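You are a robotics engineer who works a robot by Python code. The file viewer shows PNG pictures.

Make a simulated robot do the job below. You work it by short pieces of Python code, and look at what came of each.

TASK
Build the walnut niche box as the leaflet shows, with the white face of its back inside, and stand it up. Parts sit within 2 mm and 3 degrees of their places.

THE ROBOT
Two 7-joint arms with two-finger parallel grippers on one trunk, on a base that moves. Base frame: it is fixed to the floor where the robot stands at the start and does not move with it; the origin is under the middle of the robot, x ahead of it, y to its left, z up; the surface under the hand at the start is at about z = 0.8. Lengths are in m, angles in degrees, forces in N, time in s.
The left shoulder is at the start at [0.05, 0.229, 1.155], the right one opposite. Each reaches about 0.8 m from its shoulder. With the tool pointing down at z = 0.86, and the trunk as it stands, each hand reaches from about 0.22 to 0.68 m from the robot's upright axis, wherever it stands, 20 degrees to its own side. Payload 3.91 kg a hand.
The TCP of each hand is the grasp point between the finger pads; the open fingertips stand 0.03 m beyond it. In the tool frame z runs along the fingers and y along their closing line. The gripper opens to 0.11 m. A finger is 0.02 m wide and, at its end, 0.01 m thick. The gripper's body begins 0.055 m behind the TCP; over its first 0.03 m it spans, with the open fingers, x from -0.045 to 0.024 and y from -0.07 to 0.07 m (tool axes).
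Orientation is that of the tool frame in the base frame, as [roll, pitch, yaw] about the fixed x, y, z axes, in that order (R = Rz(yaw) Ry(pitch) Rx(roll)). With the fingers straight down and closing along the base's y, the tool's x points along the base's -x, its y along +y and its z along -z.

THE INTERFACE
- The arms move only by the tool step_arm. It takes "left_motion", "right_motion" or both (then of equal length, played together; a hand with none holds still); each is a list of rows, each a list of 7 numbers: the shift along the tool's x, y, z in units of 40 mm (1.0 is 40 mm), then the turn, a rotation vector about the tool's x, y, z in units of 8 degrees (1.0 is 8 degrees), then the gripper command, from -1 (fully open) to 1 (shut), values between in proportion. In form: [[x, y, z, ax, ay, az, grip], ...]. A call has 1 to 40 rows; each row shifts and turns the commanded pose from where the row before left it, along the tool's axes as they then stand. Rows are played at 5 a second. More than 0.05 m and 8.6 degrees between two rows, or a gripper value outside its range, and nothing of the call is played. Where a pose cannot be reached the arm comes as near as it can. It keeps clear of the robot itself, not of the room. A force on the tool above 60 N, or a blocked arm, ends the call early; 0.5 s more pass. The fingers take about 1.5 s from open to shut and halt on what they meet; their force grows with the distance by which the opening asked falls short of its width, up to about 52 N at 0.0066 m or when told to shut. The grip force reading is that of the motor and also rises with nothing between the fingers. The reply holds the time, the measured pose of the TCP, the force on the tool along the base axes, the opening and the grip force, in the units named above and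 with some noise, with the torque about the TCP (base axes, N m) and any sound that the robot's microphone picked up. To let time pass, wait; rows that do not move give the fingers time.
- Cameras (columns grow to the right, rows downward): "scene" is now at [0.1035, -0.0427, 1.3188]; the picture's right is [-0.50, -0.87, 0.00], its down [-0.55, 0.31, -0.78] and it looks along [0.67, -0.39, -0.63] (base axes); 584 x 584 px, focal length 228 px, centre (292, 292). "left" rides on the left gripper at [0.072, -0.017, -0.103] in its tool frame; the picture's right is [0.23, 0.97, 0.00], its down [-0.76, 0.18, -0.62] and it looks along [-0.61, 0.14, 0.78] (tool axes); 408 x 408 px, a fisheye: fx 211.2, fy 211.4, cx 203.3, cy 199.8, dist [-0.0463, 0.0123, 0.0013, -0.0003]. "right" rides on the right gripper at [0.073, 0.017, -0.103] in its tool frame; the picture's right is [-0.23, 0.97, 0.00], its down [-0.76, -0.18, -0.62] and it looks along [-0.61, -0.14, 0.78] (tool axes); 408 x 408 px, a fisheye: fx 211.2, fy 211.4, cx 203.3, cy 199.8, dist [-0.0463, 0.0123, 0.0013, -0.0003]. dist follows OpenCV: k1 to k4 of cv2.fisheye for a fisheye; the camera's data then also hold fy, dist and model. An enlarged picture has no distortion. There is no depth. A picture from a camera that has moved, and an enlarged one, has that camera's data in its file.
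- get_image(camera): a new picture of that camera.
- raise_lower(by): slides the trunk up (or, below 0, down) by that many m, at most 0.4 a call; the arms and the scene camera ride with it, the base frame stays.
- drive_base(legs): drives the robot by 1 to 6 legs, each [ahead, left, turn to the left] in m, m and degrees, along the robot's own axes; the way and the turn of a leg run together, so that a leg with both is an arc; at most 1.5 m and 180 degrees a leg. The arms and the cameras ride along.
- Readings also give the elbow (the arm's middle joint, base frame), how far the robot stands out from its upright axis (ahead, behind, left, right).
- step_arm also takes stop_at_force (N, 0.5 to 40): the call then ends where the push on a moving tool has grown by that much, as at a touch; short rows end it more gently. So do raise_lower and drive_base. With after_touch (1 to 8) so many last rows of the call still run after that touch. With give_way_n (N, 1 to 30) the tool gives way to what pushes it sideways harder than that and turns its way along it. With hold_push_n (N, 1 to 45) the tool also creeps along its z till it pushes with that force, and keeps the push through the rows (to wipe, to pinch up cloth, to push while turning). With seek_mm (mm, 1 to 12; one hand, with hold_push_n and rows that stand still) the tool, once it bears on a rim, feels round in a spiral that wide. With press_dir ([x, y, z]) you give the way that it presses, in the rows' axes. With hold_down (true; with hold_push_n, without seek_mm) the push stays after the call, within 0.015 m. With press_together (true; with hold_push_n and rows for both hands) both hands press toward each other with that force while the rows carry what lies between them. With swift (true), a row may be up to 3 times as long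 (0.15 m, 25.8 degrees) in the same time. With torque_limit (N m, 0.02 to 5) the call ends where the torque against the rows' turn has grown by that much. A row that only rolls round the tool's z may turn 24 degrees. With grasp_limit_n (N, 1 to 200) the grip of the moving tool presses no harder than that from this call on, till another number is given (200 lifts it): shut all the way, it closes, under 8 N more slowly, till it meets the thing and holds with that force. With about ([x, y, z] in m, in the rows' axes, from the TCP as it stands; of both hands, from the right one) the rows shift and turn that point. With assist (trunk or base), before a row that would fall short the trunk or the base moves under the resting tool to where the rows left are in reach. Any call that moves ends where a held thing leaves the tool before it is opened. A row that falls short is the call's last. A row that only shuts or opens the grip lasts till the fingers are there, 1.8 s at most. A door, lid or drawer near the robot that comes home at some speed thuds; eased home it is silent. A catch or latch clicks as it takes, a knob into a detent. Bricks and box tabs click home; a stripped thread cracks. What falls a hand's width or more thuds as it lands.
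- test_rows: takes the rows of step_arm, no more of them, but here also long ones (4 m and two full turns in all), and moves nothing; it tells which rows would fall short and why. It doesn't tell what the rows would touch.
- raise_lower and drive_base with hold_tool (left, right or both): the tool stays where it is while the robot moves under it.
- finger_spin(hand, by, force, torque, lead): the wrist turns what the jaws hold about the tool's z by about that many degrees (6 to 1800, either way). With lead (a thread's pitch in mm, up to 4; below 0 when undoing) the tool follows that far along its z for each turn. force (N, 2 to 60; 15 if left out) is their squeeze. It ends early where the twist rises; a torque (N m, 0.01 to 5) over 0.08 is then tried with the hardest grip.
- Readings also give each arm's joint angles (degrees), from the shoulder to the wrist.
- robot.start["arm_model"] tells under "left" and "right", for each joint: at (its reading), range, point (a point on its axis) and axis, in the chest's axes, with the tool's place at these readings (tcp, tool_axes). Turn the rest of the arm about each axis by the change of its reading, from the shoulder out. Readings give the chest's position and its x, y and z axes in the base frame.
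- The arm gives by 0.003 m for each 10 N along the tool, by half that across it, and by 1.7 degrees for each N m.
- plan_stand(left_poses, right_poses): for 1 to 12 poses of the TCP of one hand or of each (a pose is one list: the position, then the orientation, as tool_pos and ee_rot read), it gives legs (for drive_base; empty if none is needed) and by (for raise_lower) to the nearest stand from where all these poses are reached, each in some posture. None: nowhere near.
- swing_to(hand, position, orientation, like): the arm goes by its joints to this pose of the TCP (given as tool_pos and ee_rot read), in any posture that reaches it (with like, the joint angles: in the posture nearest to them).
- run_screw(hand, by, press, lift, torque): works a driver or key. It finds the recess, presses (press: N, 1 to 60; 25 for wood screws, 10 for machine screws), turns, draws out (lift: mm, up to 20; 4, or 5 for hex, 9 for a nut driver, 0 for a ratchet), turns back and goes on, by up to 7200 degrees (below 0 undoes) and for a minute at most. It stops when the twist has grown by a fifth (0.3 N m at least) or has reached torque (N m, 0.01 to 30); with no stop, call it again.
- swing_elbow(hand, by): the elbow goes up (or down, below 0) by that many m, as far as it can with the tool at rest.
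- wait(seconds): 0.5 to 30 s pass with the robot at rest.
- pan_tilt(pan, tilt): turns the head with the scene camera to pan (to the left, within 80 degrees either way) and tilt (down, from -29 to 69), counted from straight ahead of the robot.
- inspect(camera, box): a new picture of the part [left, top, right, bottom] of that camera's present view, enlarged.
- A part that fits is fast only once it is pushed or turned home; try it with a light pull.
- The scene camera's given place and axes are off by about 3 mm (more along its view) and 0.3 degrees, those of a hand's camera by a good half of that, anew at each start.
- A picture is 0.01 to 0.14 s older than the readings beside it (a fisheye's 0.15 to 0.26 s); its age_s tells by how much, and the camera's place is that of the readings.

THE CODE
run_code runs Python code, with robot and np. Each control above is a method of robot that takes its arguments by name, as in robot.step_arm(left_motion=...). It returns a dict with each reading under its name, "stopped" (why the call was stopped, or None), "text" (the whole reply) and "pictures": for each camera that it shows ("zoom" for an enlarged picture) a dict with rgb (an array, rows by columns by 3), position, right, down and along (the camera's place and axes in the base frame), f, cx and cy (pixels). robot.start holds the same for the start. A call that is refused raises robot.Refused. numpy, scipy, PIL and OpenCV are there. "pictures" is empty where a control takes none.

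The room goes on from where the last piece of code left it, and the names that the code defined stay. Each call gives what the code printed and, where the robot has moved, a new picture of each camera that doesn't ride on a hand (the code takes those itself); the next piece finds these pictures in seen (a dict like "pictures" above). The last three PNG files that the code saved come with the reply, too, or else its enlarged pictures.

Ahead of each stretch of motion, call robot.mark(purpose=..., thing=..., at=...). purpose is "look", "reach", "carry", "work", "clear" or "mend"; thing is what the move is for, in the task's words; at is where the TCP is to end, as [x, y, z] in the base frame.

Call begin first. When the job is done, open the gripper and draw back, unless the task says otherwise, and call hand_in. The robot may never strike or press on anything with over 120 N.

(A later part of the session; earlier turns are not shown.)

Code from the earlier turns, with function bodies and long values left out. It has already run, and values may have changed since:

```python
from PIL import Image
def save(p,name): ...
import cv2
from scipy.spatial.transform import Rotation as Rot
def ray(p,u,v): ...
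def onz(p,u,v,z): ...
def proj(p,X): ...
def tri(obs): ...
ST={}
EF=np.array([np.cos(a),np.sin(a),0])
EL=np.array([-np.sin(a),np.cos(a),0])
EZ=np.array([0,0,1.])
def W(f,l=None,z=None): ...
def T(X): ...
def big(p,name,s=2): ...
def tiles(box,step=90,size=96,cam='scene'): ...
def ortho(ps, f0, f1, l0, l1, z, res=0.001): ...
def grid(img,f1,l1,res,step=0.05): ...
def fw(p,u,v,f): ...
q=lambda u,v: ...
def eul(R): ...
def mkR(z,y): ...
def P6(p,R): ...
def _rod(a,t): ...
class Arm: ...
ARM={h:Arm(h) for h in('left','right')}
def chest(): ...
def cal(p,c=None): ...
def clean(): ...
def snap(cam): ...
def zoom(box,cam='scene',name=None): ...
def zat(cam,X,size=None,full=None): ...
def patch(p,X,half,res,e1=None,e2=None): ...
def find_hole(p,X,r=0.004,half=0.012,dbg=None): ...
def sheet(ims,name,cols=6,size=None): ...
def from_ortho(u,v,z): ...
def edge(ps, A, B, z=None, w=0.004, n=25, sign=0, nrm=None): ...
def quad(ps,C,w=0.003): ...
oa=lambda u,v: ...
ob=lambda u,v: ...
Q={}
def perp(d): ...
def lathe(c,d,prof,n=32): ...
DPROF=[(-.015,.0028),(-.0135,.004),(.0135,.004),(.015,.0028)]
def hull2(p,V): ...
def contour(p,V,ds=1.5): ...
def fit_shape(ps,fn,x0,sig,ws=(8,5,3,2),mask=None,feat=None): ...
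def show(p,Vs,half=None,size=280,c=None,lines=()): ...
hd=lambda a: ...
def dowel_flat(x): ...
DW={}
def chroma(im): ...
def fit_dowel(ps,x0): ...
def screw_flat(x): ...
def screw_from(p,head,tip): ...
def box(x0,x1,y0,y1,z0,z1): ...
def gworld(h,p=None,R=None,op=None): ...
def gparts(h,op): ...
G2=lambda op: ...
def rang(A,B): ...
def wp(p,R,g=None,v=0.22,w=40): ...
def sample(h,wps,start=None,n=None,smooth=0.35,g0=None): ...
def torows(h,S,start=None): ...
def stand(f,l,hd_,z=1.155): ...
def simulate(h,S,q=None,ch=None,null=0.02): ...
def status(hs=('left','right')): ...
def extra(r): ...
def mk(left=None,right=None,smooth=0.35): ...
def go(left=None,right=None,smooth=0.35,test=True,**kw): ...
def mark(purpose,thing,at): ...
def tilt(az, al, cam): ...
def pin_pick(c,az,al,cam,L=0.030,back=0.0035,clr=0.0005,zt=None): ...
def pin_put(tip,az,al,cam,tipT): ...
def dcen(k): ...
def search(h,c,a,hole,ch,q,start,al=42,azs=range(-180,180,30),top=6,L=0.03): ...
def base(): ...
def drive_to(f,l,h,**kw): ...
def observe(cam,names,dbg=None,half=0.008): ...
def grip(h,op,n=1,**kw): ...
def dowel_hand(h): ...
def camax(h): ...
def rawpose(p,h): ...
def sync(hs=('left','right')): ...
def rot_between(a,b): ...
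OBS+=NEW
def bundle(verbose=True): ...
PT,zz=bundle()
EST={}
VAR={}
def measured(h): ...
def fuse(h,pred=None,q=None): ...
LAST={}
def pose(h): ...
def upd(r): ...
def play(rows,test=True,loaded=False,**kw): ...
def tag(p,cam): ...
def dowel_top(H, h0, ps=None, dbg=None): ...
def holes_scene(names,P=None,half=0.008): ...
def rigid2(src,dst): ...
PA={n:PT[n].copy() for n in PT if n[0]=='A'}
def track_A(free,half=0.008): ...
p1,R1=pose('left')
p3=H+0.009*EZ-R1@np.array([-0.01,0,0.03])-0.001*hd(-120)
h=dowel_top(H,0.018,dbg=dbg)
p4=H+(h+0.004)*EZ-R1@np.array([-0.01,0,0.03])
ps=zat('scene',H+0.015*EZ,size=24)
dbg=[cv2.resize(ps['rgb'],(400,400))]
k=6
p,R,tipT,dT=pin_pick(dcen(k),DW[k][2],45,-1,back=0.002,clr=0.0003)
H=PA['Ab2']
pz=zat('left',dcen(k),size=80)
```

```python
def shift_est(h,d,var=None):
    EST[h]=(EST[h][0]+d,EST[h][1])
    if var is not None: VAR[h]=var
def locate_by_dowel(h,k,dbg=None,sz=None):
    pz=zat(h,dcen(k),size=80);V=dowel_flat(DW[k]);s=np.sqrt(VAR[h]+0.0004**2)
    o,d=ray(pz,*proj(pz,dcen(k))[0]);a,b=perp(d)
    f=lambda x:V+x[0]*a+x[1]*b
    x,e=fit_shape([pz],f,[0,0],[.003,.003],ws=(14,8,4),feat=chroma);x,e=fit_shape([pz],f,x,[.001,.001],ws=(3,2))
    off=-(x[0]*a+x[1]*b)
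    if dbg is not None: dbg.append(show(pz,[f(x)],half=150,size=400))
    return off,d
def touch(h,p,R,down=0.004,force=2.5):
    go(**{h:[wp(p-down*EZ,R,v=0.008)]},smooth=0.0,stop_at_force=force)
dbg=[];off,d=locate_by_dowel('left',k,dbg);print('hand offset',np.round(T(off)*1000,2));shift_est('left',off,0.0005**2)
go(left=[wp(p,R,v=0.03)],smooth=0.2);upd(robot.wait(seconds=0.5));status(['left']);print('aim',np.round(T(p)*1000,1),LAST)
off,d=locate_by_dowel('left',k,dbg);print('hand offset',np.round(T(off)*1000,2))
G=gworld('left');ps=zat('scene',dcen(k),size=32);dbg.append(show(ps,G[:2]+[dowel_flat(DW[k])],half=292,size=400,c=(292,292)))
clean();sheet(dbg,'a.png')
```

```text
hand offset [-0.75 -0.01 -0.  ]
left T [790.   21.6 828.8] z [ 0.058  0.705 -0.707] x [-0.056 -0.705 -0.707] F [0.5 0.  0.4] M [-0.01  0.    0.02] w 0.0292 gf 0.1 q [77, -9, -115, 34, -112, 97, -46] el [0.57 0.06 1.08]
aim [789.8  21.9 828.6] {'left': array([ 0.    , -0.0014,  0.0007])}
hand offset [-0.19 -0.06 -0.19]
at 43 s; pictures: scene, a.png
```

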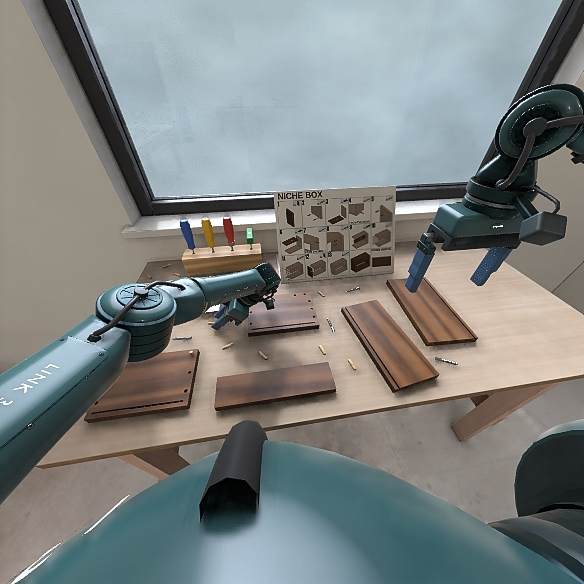

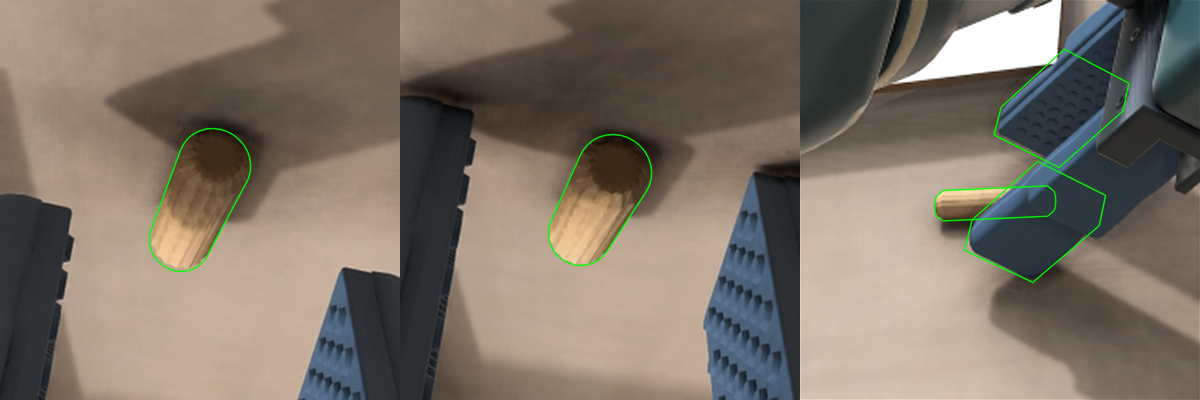

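```python
grip('left',None);p1,R1=pose('left');print(ST['left_grip_width'],ST['left_grip_force'])
tipT=R1.T@(dcen(k)+hd(DW[k][2])*0.015-p1);tipT[1]=0
H=PA['Ab1'];p2,R2=pin_put(H+0.007*EZ,-100,45,-1,tipT)
mark('carry','dowel',p2-0.019*EZ)
go(left=[wp(p1+0.05*EZ,R1,v=0.15),wp(p2+0.04*EZ,R2),wp(p2,R2,v=0.08)]);upd(robot.wait(seconds=0.5));status(['left']);print('aim',np.round(T(p2)*1000,1),LAST)
def upright(x):
    d=W(x[3],x[4],-1);d/=np.linalg.norm(d);return lathe(W(x[0],x[1],x[2])-0.015*d,d,DPROF)
def not_finger(p,X,P,x):
    # drop contour points that lie on blue finger pixels
    im=cv2.GaussianBlur(p['rgb'].astype(np.float32),(0,0),1.5);N=im.shape[0];c=P.mean(0);d=P-c;Pin=P-3*d/np.maximum(np.linalg.norm(d,axis=1,keepdims=True),1)
    u=np.clip(Pin.astype(int),0,N-1);v=im[u[:,1],u[:,0]];return (v[:,0]>v[:,2]*1.15).astype(float)
def see_dowel(h,tipT,dT,H,dbg=None):
    p1,R1=pose(h);tip=p1+R1@tipT;d=T(R1@dT);x0=list(T(tip))+[d[0]/-d[2],d[1]/-d[2]]
    ps=zat('scene',tip+0.012*EZ,size=48);pz=zat(h,tip+0.015*EZ,size=80)
    x,e=fit_shape([ps,pz],upright,x0,[.001,.001,.001,.03,.03],ws=(10,6,4),feat=chroma,mask=not_finger)
    x,e=fit_shape([ps,pz],upright,x,[.0005,.0005,.0005,.01,.01],ws=(2.5,2),mask=not_finger)
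    print('dowel - expected',np.round((x-x0)*1000,1),'e',round(e,2))
    if dbg is not None: dbg+=[show(q,[upright(x),lathe(H,EZ,[(0,.004)])],half=q['rgb'].shape[0]*0.33,size=400) for q in(ps,pz)]
    d=W(x[3],x[4],-1);return R1.T@(W(*x[:3])-p1),R1.T@d/np.linalg.norm(d)
dbg=[];tipT,dT=see_dowel('left',tipT,dT,H,dbg);print(tipT,dT,'protrusion',(tipT-[-0.01,0,0.03])@dT)
n0=len(OBS);observe('left',[n for n in PT if n[0]=='B']);clean();sheet(dbg,'a.png')
```

```text
0.0059 52.1
left T [595.3 108.3 866.9] z [-0.122 -0.695 -0.709] x [-0.125 -0.698  0.705] F [-0.1 -0.7 -0.2] M [-0.01 -0.   -0.01] w 0.0059 gf 52.2 q [61, 68, -83, 107, -60, 58, -80] el [0.39 0.41 1.09]
aim [594.9 107.9 867.5] {'left': array([ 0.0008,  0.0002, -0.0009])}
dowel - expected [-0.1  1.3 -0.5 -3.9 15. ] e 0.2
[-0.0138  0.0003  0.0471] [-0.717   0.0064  0.697 ] protrusion 0.014640578156978307
left Bb1 [-0.4  0.4]
at 48 s; pictures: scene, a.png
```

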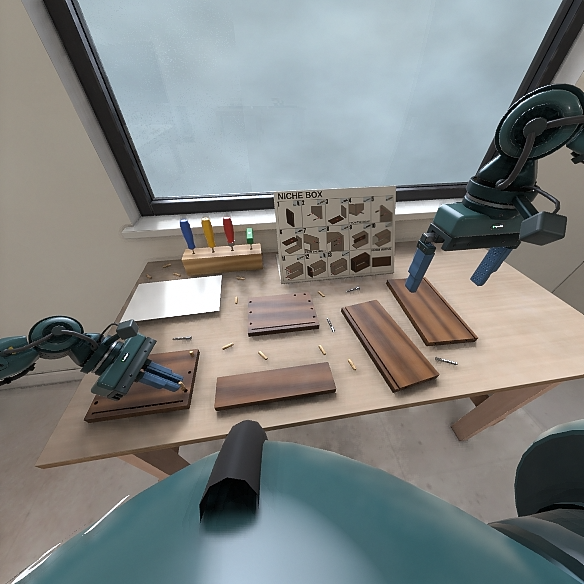

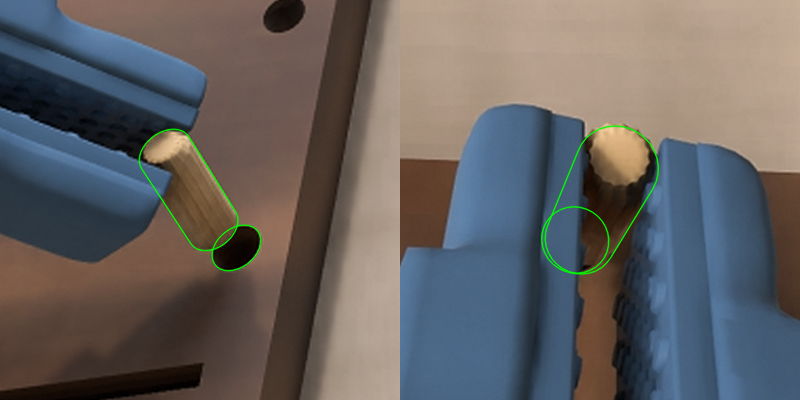

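```python
def push_dowel(h,tipT,dT,H,depth=0.012,over=0.011,force=32):
    p1,R1=pose(h);R2=rot_between(R1@dT,-EZ)@R1;p2=H+0.0015*EZ-R2@tipT
    mark('work','dowel',p2-(depth+0.0015)*EZ)
    go(**{h:[wp(p2+0.001*EZ,R2,v=0.03),wp(p2,R2,v=0.02)]},smooth=0.2)
    p3,R3=pose(h);d=T(p3-p2)
    go(**{h:[wp(p3-(0.0015+0.004)*EZ,R3,v=0.015)]},smooth=0,stop_at_force=12,loaded=True);F=T(ST[h+'_force']);print('mouth',np.round(F,1),np.round(T(measured(h)[0]-p3)*1000,1))
    if ST['stopped'] or F[2]>7: print('not in?');return None
    go(**{h:[wp(p3-(0.0015+depth+over)*EZ,R3,v=0.02)]},smooth=0,stop_at_force=force,loaded=True)
    print('home',np.round(T(ST[h+'_force']),1),np.round(T(measured(h)[0]-p3)*1000,1))
    return p3-(0.0015+depth)*EZ,R3
res=push_dowel('left',tipT,dT,H)
dbg=[];print(dowel_top(H,0.018,dbg=dbg));clean();sheet(dbg,'a.png')
```

```text
mouth [-0.5 -1.8  2.7] [ 0.3  1.1 -4.9]
home [-3.   6.5 24.5] [  0.8   4.  -12.6]
0.016999999999999956
at 51 s; pictures: scene, a.png
```

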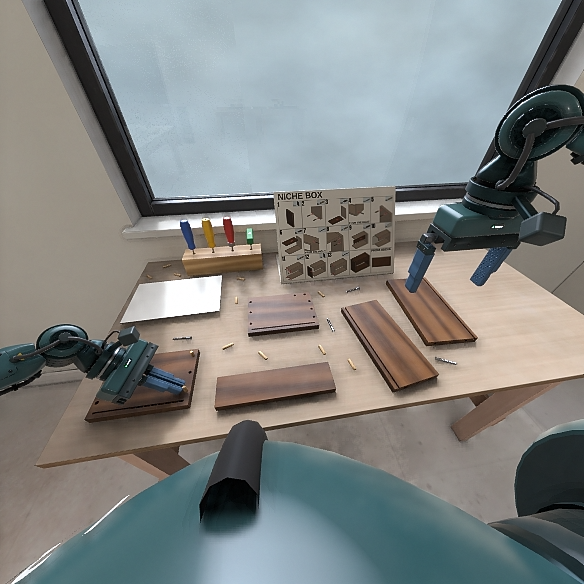

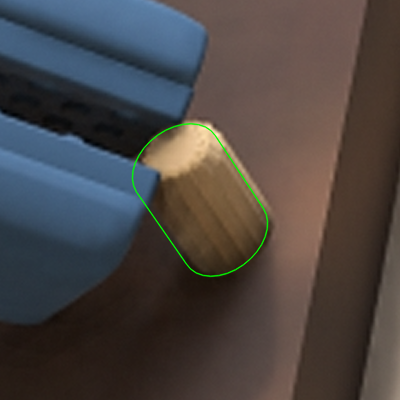

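```python
pe,Re=res
go(left=[wp(pe+0.0015*EZ,Re,v=0.05)],smooth=0.1,loaded=True);print(np.round(T(ST['left_force']),1),ST['left_grip_width'])
grip('left',0.018)
track_A([n for n in PA if n not in('Ab2','Ab1')]);H=PA['Ab1'];dbg=[]
print('height',dowel_top(H,0.018,dbg=dbg),dowel_top(PA['Ab2'],0.018,dbg=dbg));clean();sheet(dbg,'a.png')
```

```text
>>  stopped in row 2 (left hand): the held thing left the tool; the commanded pose is now the measured one
[-0.5 -0.4  0.1] 0.0
Traceback (most recent call last):
  File "code43", line 5, in <module>
    track_A([n for n in PA if n not in('Ab2','Ab1')]);H=PA['Ab1'];dbg=[]
    ~~~~~~~^^^^^^^^^^^^^^^^^^^^^^^^^^^^^^^^^^^^^^^^^^
  File "code37", line 16, in track_A
    o=holes_scene(free,PA,half);R,t,e=rigid2([PA[n] for n in o],[o[n] for n in o]);old=PA['Ab2'].copy()
                                      ~~~~~~^^^^^^^^^^^^^^^^^^^^^^^^^^^^^^^^^^^^^^
  File "code37", line 11, in rigid2
    src=np.array(src)[:,:2];dst=np.array(dst)[:,:2];a=src-src.mean(0);b=dst-dst.mean(0)
        ~~~~~~~~~~~~~^^^^^^
IndexError: too many indices for array: array is 1-dimensional, but 2 were indexed
at 53 s; pictures: scene, 434_zoom.png, 435_zoom.png, 436_zoom.png
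```

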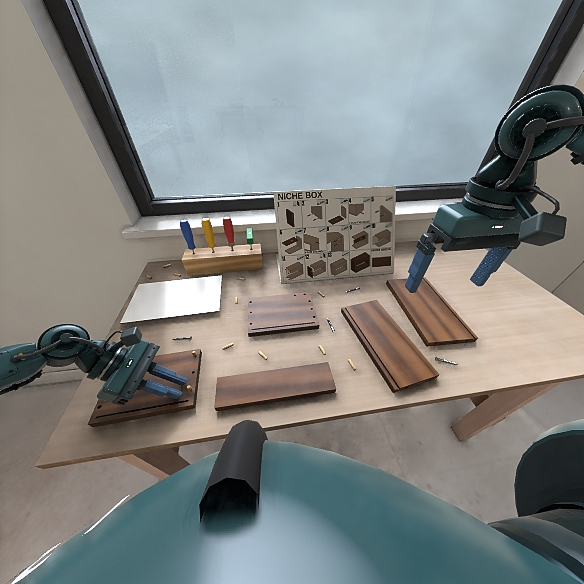

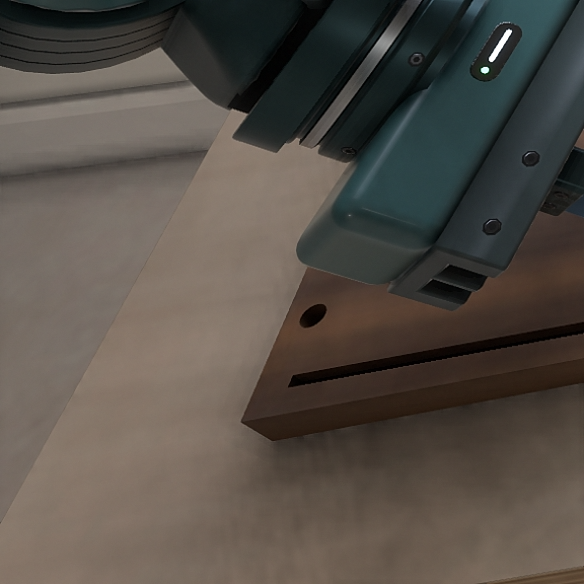

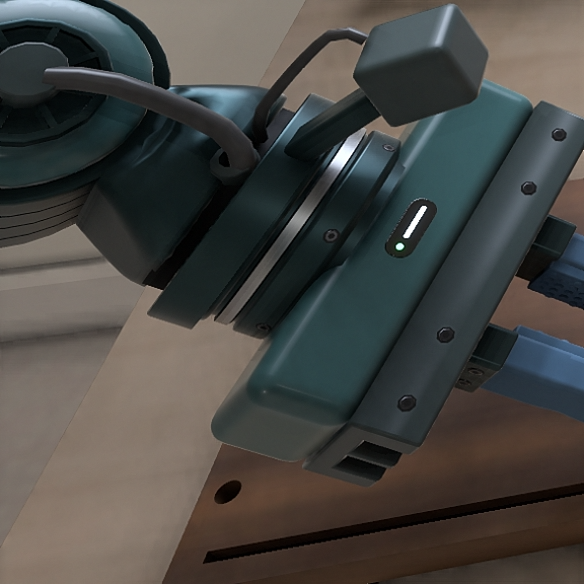

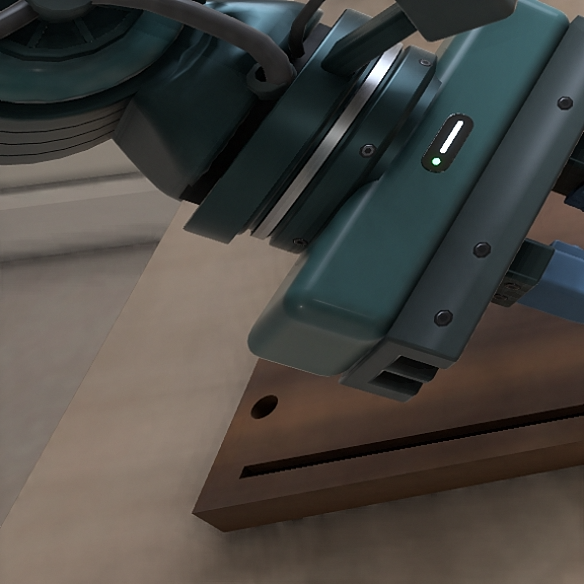

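```python
clean()
ps=[zat('scene',W(f,l,0.818),size=96) for f,l in((0.63,0.08),(0.57,0.25),(0.68,0.22))]
img=ortho(ps,0.52,0.73,0.04,0.30,0.818,0.00025);Image.fromarray(grid(img,0.73,0.30,0.00025,0.02)).save('a.png')
print({n:np.round(T(PA[n])*1000,1).tolist() for n in PA});status(['left'])
```

```text
{'Ab1': [590.6, 83.5, 818.0], 'Ab2': [678.6, 83.4, 818.0], 'Abs': [634.5, 83.4, 818.0], 'Ar1': [689.8, 256.4, 818.0], 'Ar2': [689.8, 224.5, 818.0], 'At1': [590.8, 265.6, 818.0], 'At2': [656.8, 265.5, 818.0], 'Ats': [623.8, 265.6, 818.0]}
left T [594.6 109.1 849.4] z [-0.124 -0.707 -0.696] x [-0.124 -0.685  0.718] F [ 0.2 -0.6  0.3] M [-0.01 -0.02 -0.01] w 0.0181 gf 0.0 q [59, 67, -85, 105, -59, 56, -84] el [0.39 0.41 1.09]
at 53 s; pictures: a.png
```

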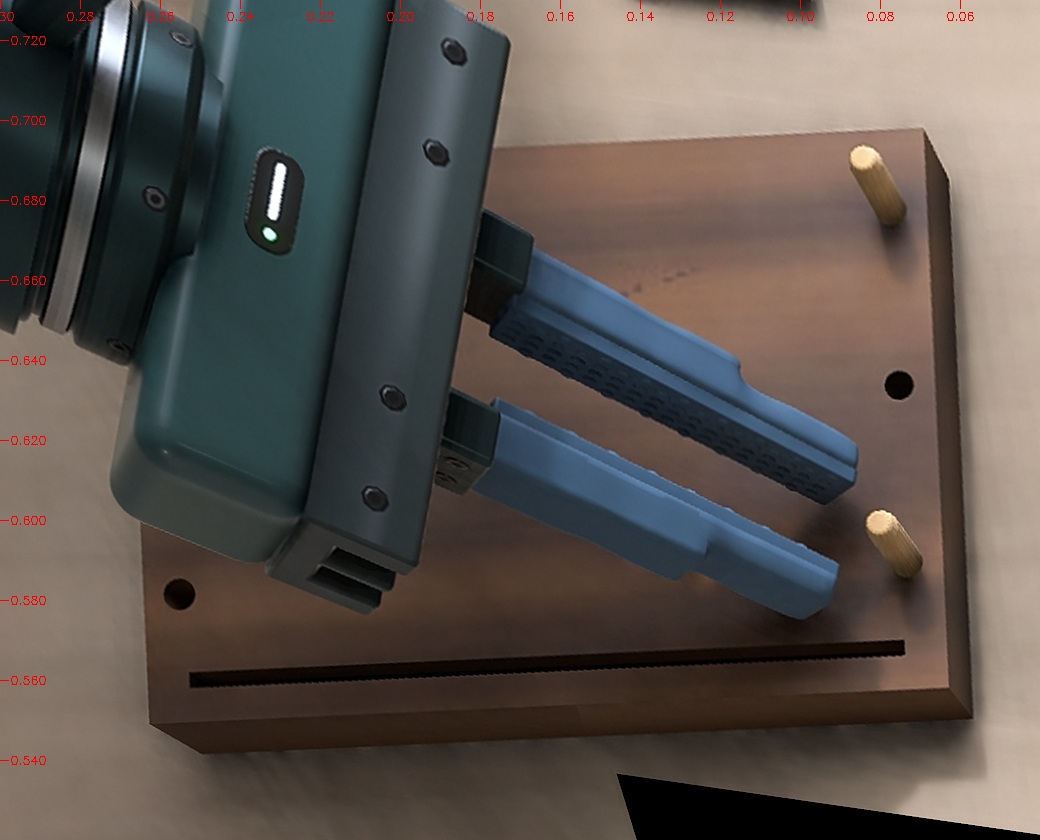

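```python
def set_A(guess):
    o=holes_scene(list(guess),guess);R,t,e=rigid2([PA[n] for n in o],[o[n] for n in o])
    for n in PA: PA[n][:2]=R@PA[n][:2]+t
    print(list(o),'err',round(e*1000,2))
og=lambda u,v:W(0.73-v*0.00025,0.30-u*0.00025,0.818)
set_A({'At1':og(179,594),'Abs':og(899,385)})
dbg=[];h1=dowel_top(PA['Ab1'],0.018,dbg=dbg);h2=dowel_top(PA['Ab2'],0.018,dbg=dbg);print(h1,h2);clean();sheet(dbg,'a.png')
```

```text
['At1', 'Abs'] err 0.01
0.017699999999999952 0.01809999999999995
at 53 s; pictures: a.png
```

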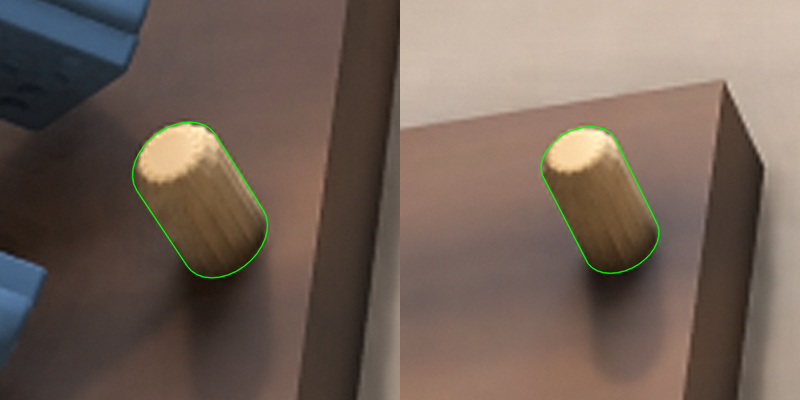

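```python
cal_=lambda ps:[cal(p) for p in ps]
def rect_top(C):
    ps=[zat('scene',c,size=96) for c in C]+[zat('scene',C.mean(0),size=130)];q,ok=quad(ps,C,0.004);clean();return q,ok
Q['bot'],ok=rect_top(Q['bot']+0.001*EF);print(ok,np.round(T(Q['bot'])*1000,1).tolist())
def frame(X,Y): # board frame: columns X (to the A end), Y (to the back edge), N=X x Y
    X=X/np.linalg.norm(X);Y=Y-X*(X@Y);Y/=np.linalg.norm(Y);return np.stack([X,Y,np.cross(X,Y)],1)
q=Q['bot'];cb=q.mean(0)-0.009*EZ;Fb=frame(q[0]+q[1]-q[2]-q[3],q[1]+q[2]-q[0]-q[3]);print(T(cb),T(Fb.T))
LB=0.2635
def tool_on(c,F,off,z,x):
    z=F@np.array(z,float);x=F@np.array(x,float);return c+F@np.array(off,float),np.stack([x,np.cross(z,x),z],1)
Rd=mkR(-EZ,Fb[:,1]*-1)
c1=cb-0.058*EL;c2=c1.copy();c2+=EF*(0.502-0.085+LB/2-T(c1)[0])
up=lambda c,dz:c+(0.009+0.03+dz)*EZ
pg,Rg=tool_on(c2,Fb,[LB/2-0.045,0,0],[-1,0,0],[0,1,0])
cH=W(0.62,-0.10,1.08);FH=frame(-EL,-EZ)
pR,RR=tool_on(cH,FH,[LB/2-0.045,0,0],[-1,0,0],[0,1,0]);pL,RL=tool_on(cH,FH,[-LB/2+0.053,0,0],[1,0,0],[0,1,0])
wr=[wp(up(cb,0.04),Rd,G2(0.075)),wp(up(cb,0),Rd),wp(up(c1,0),Rd),wp(up(c2,0),Rd),wp(up(c2,0.06),Rd),wp(pg-0.11*Rg[:,2]+0.10*EZ,Rg),wp(pg-0.10*Rg[:,2],Rg),wp(pg,Rg),wp(pg+0.10*EZ,Rg),wp(pR,RR)]
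def report(h,S,q=None,ch=None):
    s=simulate(h,S,q,ch);print(h,'n',len(S),'err',round(s['err']*1000,1),'margin',round(s['margin']),'elbow z min',round(s['elbow'][:,2].min(),2),'q end',np.round(s['q'][-1]).astype(int).tolist());return s
def testwp(h,wps,start=None):
    t=robot.test_rows(**{h+'_motion':torows(h,[(w['p'],w['R'],0.) for w in wps],start)})['text'];print(h,t[:600])
s=report('right',sample('right',wr));testwp('right',wr)
NA=PA['At1']-PA['Ab1'];NA/=np.linalg.norm(NA);FI=frame(-EZ,np.cross(NA,-EZ));print(T(FI.T))
cI=PA['Abs']+FI[:,1]*0.006+(LB/2)*EZ
pI,RI=tool_on(cI,FI,[-LB/2+0.053,0,0],[1,0,0],[0,1,0])
pl0,Rl0=pose('left')
wl=[wp(pl0+0.06*EZ,Rl0),wp(pL+0.11*EL,RL),wp(pL,RL),wp(pI+0.06*EZ,RI),wp(pI,RI)]
s=report('left',sample('left',wl));testwp('left',wl)
```

```text
[np.float64(1.0), np.float64(1.0), np.float64(0.6), np.float64(1.0)] [[632.8, -520.8, 818.0], [627.5, -660.9, 818.0], [890.9, -671.0, 818.0], [896.4, -530.8, 818.0]]
[ 0.7619 -0.5959  0.809 ] [[-0.9993  0.038   0.    ]
 [-0.038  -0.9993  0.    ]
 [ 0.      0.      1.    ]]
right n 55 err 427.1 margin 0 elbow z min 0.95 q end [-59, 128, 36, 115, -139, -49, -137]
right right hand would fall short: row 1, 2, 3, 4, 5, 6, 7, 8, 9, 10 (row 1: joint 1, 7 at its end (1 is at the shoulder); short by 0.06 m and 0.0 degrees; another posture of the arm reaches the last pose; with assist the robot looks for a place from which the rows are in reach)
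[[ 0.      0.     -1.    ]
 [-0.999  -0.0457  0.    ]
 [-0.0457  0.999   0.    ]]
left n 45 err 226.9 margin 0 elbow z min 0.87 q end [80, 44, -66, 113, -90, 109, -109]
left left hand would fall short: row 2, 3, 4 (row 2: joint 7 at its end (1 is at the shoulder); short by 0.056 m and 57.0 degrees; another posture of the arm reaches the last pose; with assist the robot looks for a place from which the rows are in reach)
at 53 s; pictures: scene, 456_zoom.png, 458_zoom.png, 460_zoom.png
```

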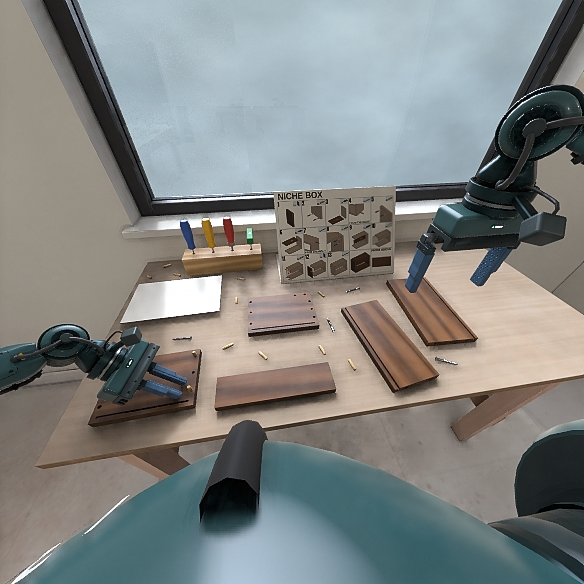

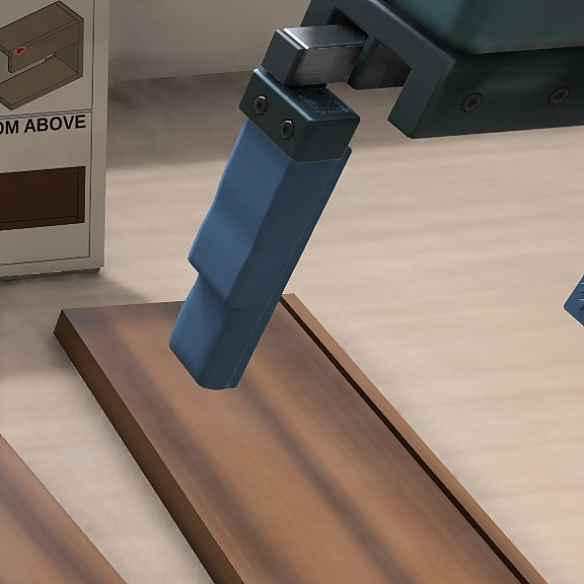

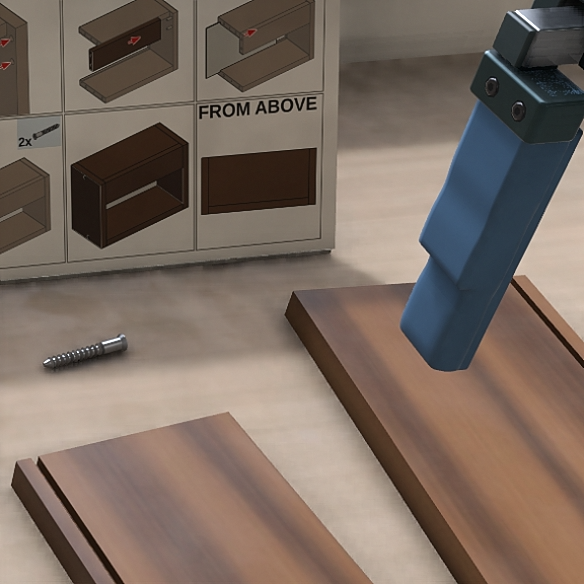

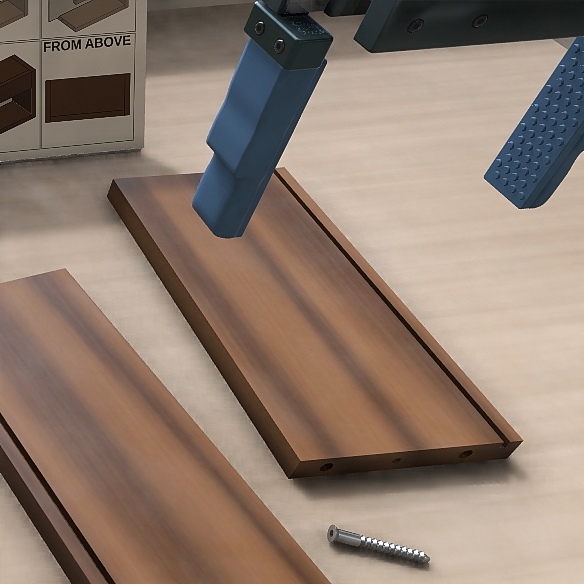

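```python
def iks(h,p,R,ch=None,n=24,seed=0):
    A=ARM[h];c,C=ch or chest();rs=np.random.RandomState(seed);out=[]
    seeds=[[60,40,-60,70,s5,s6,s7] for s5,s6 in((-70,70),(110,-70),(0,-60),(0,60),(-140,60)) for s7 in(-100,0,100)]
    for s in seeds:
        q,e=A.ik(C.T@(p-c),C.T@R,s,it=70,null=0.3)
        if e<0.001 and not any(np.abs(q-o[1]).max()<20 for o in out): out.append((A.margin(q).min(),q,c+C@A.fk(q)[2][3]))
    out.sort(key=lambda o:-o[0]);return out
def listik(h,p,R,ch=None):
    o=iks(h,p,R,ch)
    for m,q,e in o: print('  ',round(m),np.round(q).astype(int).tolist(),np.round(T(e),2))
    return o
o=listik('right',up(cb,0.09),Rd)
for sx in(1,-1):
    pg,Rg=tool_on(c2,Fb,[LB/2-0.045,0,0],[-1,0,0],[0,sx,0]);print('grip x=',sx);listik('right',pg,Rg)
qn=[60,40,-70,60,-60,85,-90]
qd=ARM['right'].ik(chest()[1].T@(up(cb,0.09)-chest()[0]),chest()[1].T@Rd,qn,null=0.02)[0];print(qd)
for sx in(1,-1):
    pg,Rg=tool_on(c2,Fb,[LB/2-0.045,0,0],[-1,0,0],[0,sx,0])
    wr=[wp(up(cb,0),Rd),wp(up(c1,0),Rd),wp(up(c2,0),Rd),wp(up(c2,0.06),Rd),wp(pg-0.11*Rg[:,2]+0.10*EZ,Rg),wp(pg-0.10*Rg[:,2],Rg),wp(pg,Rg),wp(pg+0.10*EZ,Rg)]
    print('sx',sx);s=report('right',sample('right',wr,start=(up(cb,0.09),Rd)),qd)
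    if s['err']>0.003: continue
    for ph in(0,45,90,135,180,225,270,315):
        FH=frame(-EL,np.cos(np.radians(ph))*EF+np.sin(np.radians(ph))*EZ);pR,RR=tool_on(cH,FH,[LB/2-0.045,0,0],[-1,0,0],[0,sx,0])
        print(' ph',ph,end=' ');report('right',sample('right',[wp(pR,RR)],start=(pg+0.1*EZ,Rg)),s['q'][-1])
for sx in(1,-1):
    pI,RI=tool_on(cI,FI,[-LB/2+0.053,0,0],[1,0,0],[0,sx,0])
    for ph in(0,45,90,135,180,225,270,315):
        FH=frame(-EL,np.cos(np.radians(ph))*EF+np.sin(np.radians(ph))*EZ);pL,RL=tool_on(cH,FH,[-LB/2+0.053,0,0],[1,0,0],[0,sx,0])
        wl=[wp(pl0+0.06*EZ,Rl0),wp(pL+0.11*EL,RL),wp(pL,RL),wp(pI+0.06*EZ,RI),wp(pI,RI),wp(pI+W(0.06,0.1,0.01),Rot.from_rotvec([0,0,np.pi/2]).as_matrix()@RI)]
        print('L sx',sx,'ph',ph,end=' ');report('left',sample('left',wl))
```

```text
27 [86, 55, -87, 53, 88, -88, 1] [ 0.46 -0.57  1.14]
grip x= 1
   27 [-16, 85, -72, 87, 91, 88, -92] [ 0.26 -0.63  1.11]
   26 [-6, 85, -83, 88, -88, -89, 88] [ 0.27 -0.63  1.11]
   13 [-36, 14, 49, 87, 140, -51, 159] [ 0.1  -0.41  0.91]
grip x= -1
   28 [-22, 5, 65, 87, 115, -65, -8] [ 0.16 -0.37  0.87]
   27 [-16, 85, -72, 87, 91, 88, 88] [ 0.26 -0.63  1.11]
   26 [-5, 85, -84, 87, -88, -89, -92] [ 0.27 -0.63  1.11]
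[  85.057    54.6879  -86.1192   53.387   -92.2154   88.1458 -172.    ]
sx 1
right n 34 err 367.8 margin 0 elbow z min 0.97 q end [121, 147, -133, 100, -164, -42, -172]
sx -1
right n 34 err 300.3 margin 0 elbow z min 0.95 q end [134, 147, -125, 110, -46, 40, -172]
L sx 1 ph 0 left n 54 err 0.0 margin 3 elbow z min 1.09 q end [103, 54, -94, 99, -81, 95, -43]
L sx 1 ph 45 left n 45 err 0.0 margin 12 elbow z min 1.09 q end [104, 54, -95, 99, -81, 95, -43]
L sx 1 ph 90 left n 39 err 0.0 margin 15 elbow z min 1.09 q end [105, 54, -97, 99, -80, 94, -43]
L sx 1 ph 135 left n 38 err 0.0 margin 17 elbow z min 1.08 q end [107, 54, -99, 99, -80, 93, -43]
L sx 1 ph 180 left n 42 err 5.9 margin 0 elbow z min 1.04 q end [101, 54, -92, 99, -82, 97, -42]
L sx 1 ph 225 left n 48 err 21.1 margin 0 elbow z min 0.88 q end [90, 54, -77, 99, -88, 103, -42]
L sx 1 ph 270 left n 56 err 227.0 margin 0 elbow z min 0.86 q end [91, 54, -77, 99, -88, 103, -42]
L sx 1 ph 315 left n 55 err 885.1 margin 0 elbow z min 1.09 q end [168, -14, -147, 131, 27, 65, 172]
L sx -1 ph 0 left n 53 err 613.5 margin 0 elbow z min 0.94 q end [86, 53, -71, 99, -90, 106, -172]
L sx -1 ph 45 left n 54 err 618.0 margin 0 elbow z min 0.88 q end [86, 53, -71, 99, -90, 106, -172]
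L sx -1 ph 90 left n 56 err 622.0 margin 0 elbow z min 0.87 q end [86, 53, -71, 99, -90, 106, -172]
L sx -1 ph 135 left n 49 err 0.0 margin 27 elbow z min 1.09 q end [117, 52, -113, 99, -74, 87, 136]
L sx -1 ph 180 left n 43 err 0.0 margin 27 elbow z min 1.09 q end [119, 52, -115, 99, -73, 86, 135]
L sx -1 ph 225 left n 39 err 0.0 margin 21 elbow z min 1.09 q end [120, 51, -117, 99, -72, 85, 135]
L sx -1 ph 270 left n 40 err 0.0 margin 14 elbow z min 1.09 q end [122, 51, -119, 99, -71, 84, 135]
L sx -1 ph 315 left n 45 err 225.5 margin 0 elbow z min 1.08 q end [133, 45, -137, 99, -62, 74, 130]
at 53 s; pictures: none, as the robot has not moved
```

```python
def Rz(a): return Rot.from_rotvec([0,0,np.radians(a)]).as_matrix()
def branches(h,p,R,ch=None,sh=[60,40,-70,60]):
    A=ARM[h];c,C=ch or chest();out=[]
    for s5,s6 in((-80,80),(100,-80),(-80,-80),(80,80)):
        for s7 in(-110,0,110):
            q,e=A.ik(C.T@(p-c),C.T@R,list(sh)+[s5,s6,s7],it=60,null=0.05)
            if e<0.001 and not any(np.abs(q-o)[4:].max()<40 for o in out): out.append(q)
    return out
for yaw in(0,90,-90):
  Rdd=Rz(yaw)@Rd
  for qd in branches('right',up(cb,0.09),Rdd):
    for sx in(1,-1):
        if yaw*sx<0: continue
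        pg,Rg=tool_on(c2,Fb,[LB/2-0.045,0,0],[-1,0,0],[0,sx,0])
        wr=[wp(up(cb,0),Rdd),wp(up(c1,0),Rdd),wp(up(c2,0),Rdd),wp(up(c2,0.06),Rdd),wp(pg-0.11*Rg[:,2]+0.10*EZ,Rg),wp(pg-0.10*Rg[:,2],Rg),wp(pg,Rg),wp(pg+0.10*EZ,Rg)]
        print('yaw',yaw,np.round(qd),'sx',sx,end=' ');s=report('right',sample('right',wr,start=(up(cb,0.09),Rdd)),qd)
        if s['err']>0.003: continue
        for ph in(45,90,135,180,225):
            FH=frame(-EL,np.cos(np.radians(ph))*EF+np.sin(np.radians(ph))*EZ);pR,RR=tool_on(cH,FH,[LB/2-0.045,0,0],[-1,0,0],[0,sx,0])
            print('    ph',ph,end=' ');report('right',sample('right',[wp(pR,RR)],start=(pg+0.1*EZ,Rg)),s['q'][-1])
```

```text
yaw 0 [ 81.  54. -78.  53.  83. -91.   0.] sx 1 right n 34 err 126.1 margin 0 elbow z min 1.0 q end [112, 146, -137, 106, 15, 35, -50]
yaw 0 [ 81.  54. -78.  53.  83. -91.   0.] sx -1 right n 34 err 191.3 margin 0 elbow z min 0.98 q end [122, 147, -132, 106, 164, -34, -27]
yaw 0 [  57.   34.   -3.   53.   22. -113.  -16.] sx 1 right n 34 err 46.8 margin 0 elbow z min 0.84 q end [0, 1, 89, 106, 89, -87, -164]
yaw 0 [  57.   34.   -3.   53.   22. -113.  -16.] sx -1 right n 34 err 0.2 margin 0 elbow z min 0.85 q end [-9, 1, 82, 106, 96, -78, 16]
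    ph 45 right n 15 err 0.0 margin 18 elbow z min 0.84 q end [21, 9, 3, 115, 100, -89, 1]
    ph 90 right n 17 err 0.0 margin 15 elbow z min 0.84 q end [22, 6, 5, 115, 98, -92, -43]
    ph 135 right n 21 err 0.0 margin 9 elbow z min 0.84 q end [22, 4, 6, 115, 97, -94, -88]
    ph 180 right n 25 err 0.0 margin 3 elbow z min 0.84 q end [22, 2, 8, 115, 96, -96, -133]
    ph 225 right n 21 err 3.6 margin 0 elbow z min 0.85 q end [25, 35, -16, 115, 119, -64, 172]
yaw 90 [ 82.  54. -80.  53. -96.  90.  91.] sx 1 right n 30 err 70.5 margin 0 elbow z min 1.0 q end [112, 146, -137, 106, 15, 35, -50]
yaw 90 [ 81.  54. -78.  53.  83. -91. -90.] sx 1 right n 30 err 300.2 margin 0 elbow z min 0.95 q end [134, 147, -125, 110, 134, -40, -172]
yaw 90 [  57.   29.    7.   53.   10. -114. -112.] sx 1 right n 30 err 46.9 margin 0 elbow z min 0.84 q end [0, 1, 89, 106, 89, -87, -164]
yaw 90 [ 69.   8.  52.  53. 133. 106.  44.] sx 1 right n 30 err 10.1 margin 0 elbow z min 0.96 q end [140, 73, 121, 106, 101, 101, -90]
yaw -90 [ 82.  54. -80.  53. -96.  90. -89.] sx -1 right n 30 err 299.9 margin 0 elbow z min 0.95 q end [134, 147, -125, 110, -46, 40, -172]
yaw -90 [ 81.  54. -78.  53.  83. -91.  90.] sx -1 right n 30 err 192.6 margin 0 elbow z min 0.98 q end [122, 147, -132, 106, 164, -34, -27]
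yaw -90 [  58.   40.  -17.   53.   37. -109.   80.] sx -1 right n 30 err 0.0 margin 7 elbow z min 0.85 q end [-17, 3, 76, 106, 103, -69, 14]
    ph 45 right n 15 err 0.0 margin 18 elbow z min 0.85 q end [21, 14, 0, 115, 103, -85, 0]
    ph 90 right n 17 err 0.0 margin 18 elbow z min 0.84 q end [21, 10, 3, 115, 100, -89, -44]
    ph 135 right n 21 err 0.0 margin 12 elbow z min 0.85 q end [22, 7, 5, 115, 98, -92, -88]
    ph 180 right n 25 err 0.0 margin 5 elbow z min 0.85 q end [22, 4, 7, 115, 97, -95, -133]
    ph 225 right n 21 err 0.0 margin 0 elbow z min 0.86 q end [25, 36, -17, 115, 120, -63, 172]
yaw -90 [  69.    9.   51.   53.  134.  107. -136.] sx -1 right n 30 err 602.7 margin 0 elbow z min 0.93 q end [61, 21, 140, 124, 164, 115, -172]
at 53 s; pictures: none, as the robot has not moved
```

```python
for stn in((0.12,-0.42,0),(0.12,-0.33,0),(0.16,-0.35,-12)):
  ch=stand(*stn);a=stn[2];cH=ch[0]+0.40*hd(a);cH[2]=1.08;print('STAND',stn)
  for yaw in(0,90,-90):
    Rdd=Rz(yaw)@Rd;o=-0.02*EF
    for qd in branches('right',up(cb,0.09)+o,Rdd,ch,sh=[55,25,-30,50]):
      for sx in(1,-1):
        if yaw*sx<0: continue
        pg,Rg=tool_on(c2,Fb,[LB/2-0.045,0,0],[-1,0,0],[0,sx,0])
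        wr=[wp(up(cb,0)+o,Rdd),wp(up(c1,0)+o,Rdd),wp(up(c2,0)+o,Rdd),wp(up(c2,0.05)+o,Rdd),wp(pg-0.10*Rg[:,2]+0.08*EZ,Rg),wp(pg-0.09*Rg[:,2],Rg),wp(pg,Rg),wp(pg+0.10*EZ,Rg)]
        s=simulate('right',sample('right',wr,start=(up(cb,0.09)+o,Rdd)),qd,ch)
        if s['err']>0.003: continue
        res=[]
        for ph in(45,90,135,180):
            FH=frame(-hd(a+90),np.cos(np.radians(ph))*hd(a)+np.sin(np.radians(ph))*EZ);pR,RR=tool_on(cH,FH,[LB/2-0.045,0,0],[-1,0,0],[0,sx,0])
            s2=simulate('right',sample('right',[wp(pR,RR)],start=(pg+0.1*EZ,Rg)),s['q'][-1],ch);res.append((ph,round(s2['err']*1000),round(s2['margin'])))
        print(' yaw',yaw,np.round(qd).astype(int),'sx',sx,'margin',round(s['margin']),'end',np.round(s['q'][-1]).astype(int),res)
```

```text
STAND (0.12, -0.42, 0)
STAND (0.12, -0.33, 0)
STAND (0.16, -0.35, -12)
at 53 s; pictures: none, as the robot has not moved
```

```python
ch=stand(0.12,-0.42,0)
for nm,(p,R) in dict(start=(up(cb,0.09)+o,Rd),down=(up(cb,0)+o,Rd),pre=(pg-0.09*Rg[:,2],Rg),grip=(pg,Rg)).items():
    print(nm,T(p),np.linalg.norm(p-0.19*R[:,2]-ch[0]-ch[1]@[0.05,-0.229,0]));listik('right',p,R,ch)
for yaw in(0,90,-90):
    Rdd=Rz(yaw)@Rd
    for qd in branches('right',up(cb,0.09)+o,Rdd,ch,sh=[55,25,-30,50]):
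      for sx in(1,-1):
        if yaw*sx<0: continue
        pg,Rg=tool_on(c2,Fb,[LB/2-0.045,0,0],[-1,0,0],[0,sx,0])
        wr=[wp(up(cb,0)+o,Rdd),wp(up(c1,0)+o,Rdd),wp(up(c2,0)+o,Rdd),wp(up(c2,0.05)+o,Rdd),wp(pg-0.10*Rg[:,2]+0.08*EZ,Rg),wp(pg-0.09*Rg[:,2],Rg),wp(pg,Rg),wp(pg+0.10*EZ,Rg)]
        s=simulate('right',sample('right',wr,start=(up(cb,0.09)+o,Rdd)),qd,ch);print(yaw,sx,round(s['err']*1000));print(np.round(s['q'][::4]).astype(int))
```

```text
start [ 0.7419 -0.5959  0.938 ] 0.5750129453709869
   28 [88, 18, -92, 47, 90, -87, 31] [ 0.47 -0.73  1.14]
   23 [90, 18, -97, 47, -86, 85, -149] [ 0.47 -0.72  1.15]
down [ 0.7419 -0.5959  0.848 ] 0.5861739394959636
   34 [77, 15, -85, 40, 81, -81, 28] [ 0.47 -0.71  1.09]
   26 [69, 13, -62, 40, 60, -89, 26] [ 0.46 -0.7   1.06]
   20 [80, 15, -94, 40, -91, 78, -152] [ 0.47 -0.71  1.1 ]
pre [ 0.3721 -0.6472  0.809 ] 0.3463350685128943
   26 [-23, 52, -60, 118, 84, 76, 28] [ 0.1  -0.88  0.96]
   23 [-39, 43, -39, 119, -106, -61, -149] [ 0.03 -0.85  0.96]
   20 [-20, 53, -64, 119, -95, -78, -152] [ 0.11 -0.89  0.96]
   16 [-50, 28, -22, 118, 59, 45, 40] [-0.03 -0.79  0.96]
   5 [-54, -18, 10, 118, 144, -33, -60] [-0.06 -0.56  0.97]
grip [ 0.4621 -0.6506  0.809 ] 0.3608216676938502
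   29 [-14, 49, -53, 115, 94, 64, 26] [ 0.13 -0.87  0.94]
   29 [-30, 35, -30, 115, 82, 45, 26] [ 0.06 -0.82  0.92]
   27 [-39, 6, -5, 115, 36, 18, 57] [-0.01 -0.68  0.9 ]
   26 [-37, 20, -15, 115, -114, -29, -146] [ 0.01 -0.75  0.91]
   22 [-40, -1, -1, 115, 9, 15, 80] [-0.01 -0.65  0.9 ]
   19 [2, 54, -73, 115, -79, -75, -153] [ 0.18 -0.89  0.96]
   8 [-39, -15, 9, 115, 135, -20, -52] [-0.   -0.57  0.91]
0 1 428
[[  82   17  -79   47 -102   91 -149]
 [  74   28  -82   57 -102   83 -149]
 [  69   53  -85  107 -105   83 -123]
 [  75   56  -90  128 -119   92 -117]
 [  75   51 -108  144 -153  107 -114]
 [  88   17 -147  144 -164  115  -85]
 [  78  -23 -147  143 -114  115  -38]
 [  78  -23 -147  133 -144  115  -61]
 [  98  -23 -147  144 -144  115  -59]]
0 -1 899
[[  82   17  -79   47 -102   91 -149]
 [  74   28  -82   57 -102   83 -149]
 [  69   53  -85  107 -105   83 -123]
 [  67   69  -81  129 -110   70 -106]
 [  51   86  -84  144 -154   44  -65]
 [  22   95 -101  144 -164   96   -7]
 [  63   -7 -147  144 -164  115   86]
 [  78  -23 -147  133 -144  115  119]
 [  98  -23 -147  144 -144  115  121]]
0 1 27
[[  76   15  -63   47   64  -97   29]
 [  66   26  -64   57   64  -90   28]
 [  53   50  -64  107   67  -93   53]
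 [  58   55  -71  128   56 -101   58]
 [  58   53  -91  144   21 -111   56]
 [  42   53 -108  144  -33 -115   35]
 [  31   58 -121  138  -77 -108   21]
 [  29   54 -111  117  -73  -97   31]
 [  35   64 -104  136  -66  -90   20]]
0 -1 152
[[ 76  15 -63  47  64 -97  29]
 [ 66  26 -64  57  64 -90  28]
 [ 53  50 -64 107  67 -93  53]
 [ 47  66 -58 129  67 -78  71]
 [ 26  85 -59 144  27 -45 113]
 [  3  85 -70 144 -49 -55 172]
 [-36  61 -48 139 -90 -69 172]
 [-14  52 -59 117 -88 -71 172]
 [-42  13  -7 136 -78 -16 172]]
0 1 127
[[  65  -15   23   47  -29 -107   -4]
 [  52  -11   23   57  -26 -104  -11]
 [  27  -23   23  108  -38 -115  -30]
 [  13  -23    6  128  -41 -115  -40]
 [ -15  -10  -14  144  -38  -94  -37]
 [ -41   13  -23  144  -54  -59  -19]
 [ -57   31  -21  138 -101  -43   19]
 [ -38   32  -25  117 -107  -43   31]
 [ -39   30  -17  136  -79  -34    1]]
0 -1 161
[[  65  -15   23   47  -29 -107   -4]
 [  52  -11   23   57  -26 -104  -11]
 [  27  -23   23  108  -38 -115  -30]
 [  23  -23   26  130  -28 -115  -26]
 [  -4  -23   28  144   18 -108    8]
 [ -40  -23   24  144   50  -61   15]
 [ -62  -23   11  139  112  -29  -31]
 [ -44  -19   11  117  132  -26  -51]
 [ -43    0   -1  136  127    4  -38]]
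90 1 1051
[[  78   16  -70   47 -110   94  120]
 [  69   28  -72   58 -109   87  120]
 [  60   52  -73  108 -109   88  145]
 [  57   65  -74  136 -128   83  162]
 [  15   74  -65  144 -164   81  172]
 [ 130  147 -147  144 -164   14   91]
 [ 122  147 -147  141 -144  -68   -2]
 [ 142  147 -147  138 -157  -90  -30]]
90 1 102
[[  79   17  -72   47   72  -93  -60]
 [  70   28  -74   58   72  -86  -60]
 [  62   53  -75  108   71  -88  -34]
 [  60   65  -76  136   52  -83  -18]
 [  39   73  -91  144  -14  -82    4]
 [  17   65 -105  141  -77  -95   17]
 [  17   56  -97  117  -77  -90   29]
 [  23   65  -90  136  -68  -85   18]]
90 1 128
[[  64  -14   20   47  -25 -108  -92]
 [  51  -10   19   58  -22 -105  -99]
 [  26  -23   23  108  -38 -115 -121]
 [   9  -23   11  136  -24 -115 -116]
 [ -37  -17    3  144    1  -64 -106]
 [ -64   -1   -2  140   14    7 -106]
 [ -46    2   -3  117   16   20 -106]
 [ -43   -4    0  136   16   -2 -108]]
90 1 152
[[ 69 -21  42  47 132 102  80]
 [ 58 -20  45  58 133  98  70]
 [ 27 -23  23 108 142 115  59]
 [  9 -23  11 136 156 115  64]
 [-37  -2  -1 144 164  66  89]
 [-64  -9   1 141 141  -9 125]
 [-45 -15   8 117 142 -23 121]
 [-43  -1  -1 136 138   3 130]]
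-90 -1 428
[[  80   17  -76   47 -104   92  -59]
 [  72   28  -78   58 -105   84  -59]
 [  66   53  -81  108 -107   85  -34]
 [  65   66  -82  136 -127   81  -16]
 [  61   72 -113  144 -164   89   13]
 [  80  -23 -147  144 -122  115  136]
 [  78  -23 -147  133 -144  115  119]
 [  98  -23 -147  144 -144  115  121]]
-90 -1 152
[[ 76  16 -65  47  66 -96 119]
 [ 67  27 -66  58  66 -89 119]
 [ 55  51 -66 108  68 -92 144]
 [ 51  64 -66 136  51 -86 160]
 [  9  71 -59 144 -14 -80 172]
 [-53  44 -26 141 -91 -51 172]
 [-16  51 -58 117 -89 -70 172]
 [-42  13  -7 136 -78 -16 172]]
-90 -1 128
[[  65  -15   23   47  -29 -107   86]
 [  52  -11   23   58  -26 -104   79]
 [  26  -23   23  108  -38 -115   59]
 [   9  -23   12  136  -24 -115   64]
 [ -37  -17    3  144    1  -64   73]
 [ -64   -1   -2  140   16    7   72]
 [ -46    3   -3  117   18   20   73]
 [ -43   -4    0  136   18   -3   69]]
-90 -1 152
[[  69  -21   41   47  133  103 -100]
 [  58  -20   44   58  134   98 -109]
 [  27  -23   23  108  142  115 -121]
 [   9  -23   11  136  156  115 -116]
 [ -37   -2   -1  144  164   66  -91]
 [ -64   -9    1  140  140   -9  -54]
 [ -45  -15    9  117  140  -24  -57]
 [ -43   -1   -1  136  135    3  -47]]
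at 53 s; pictures: none, as the robot has not moved
```

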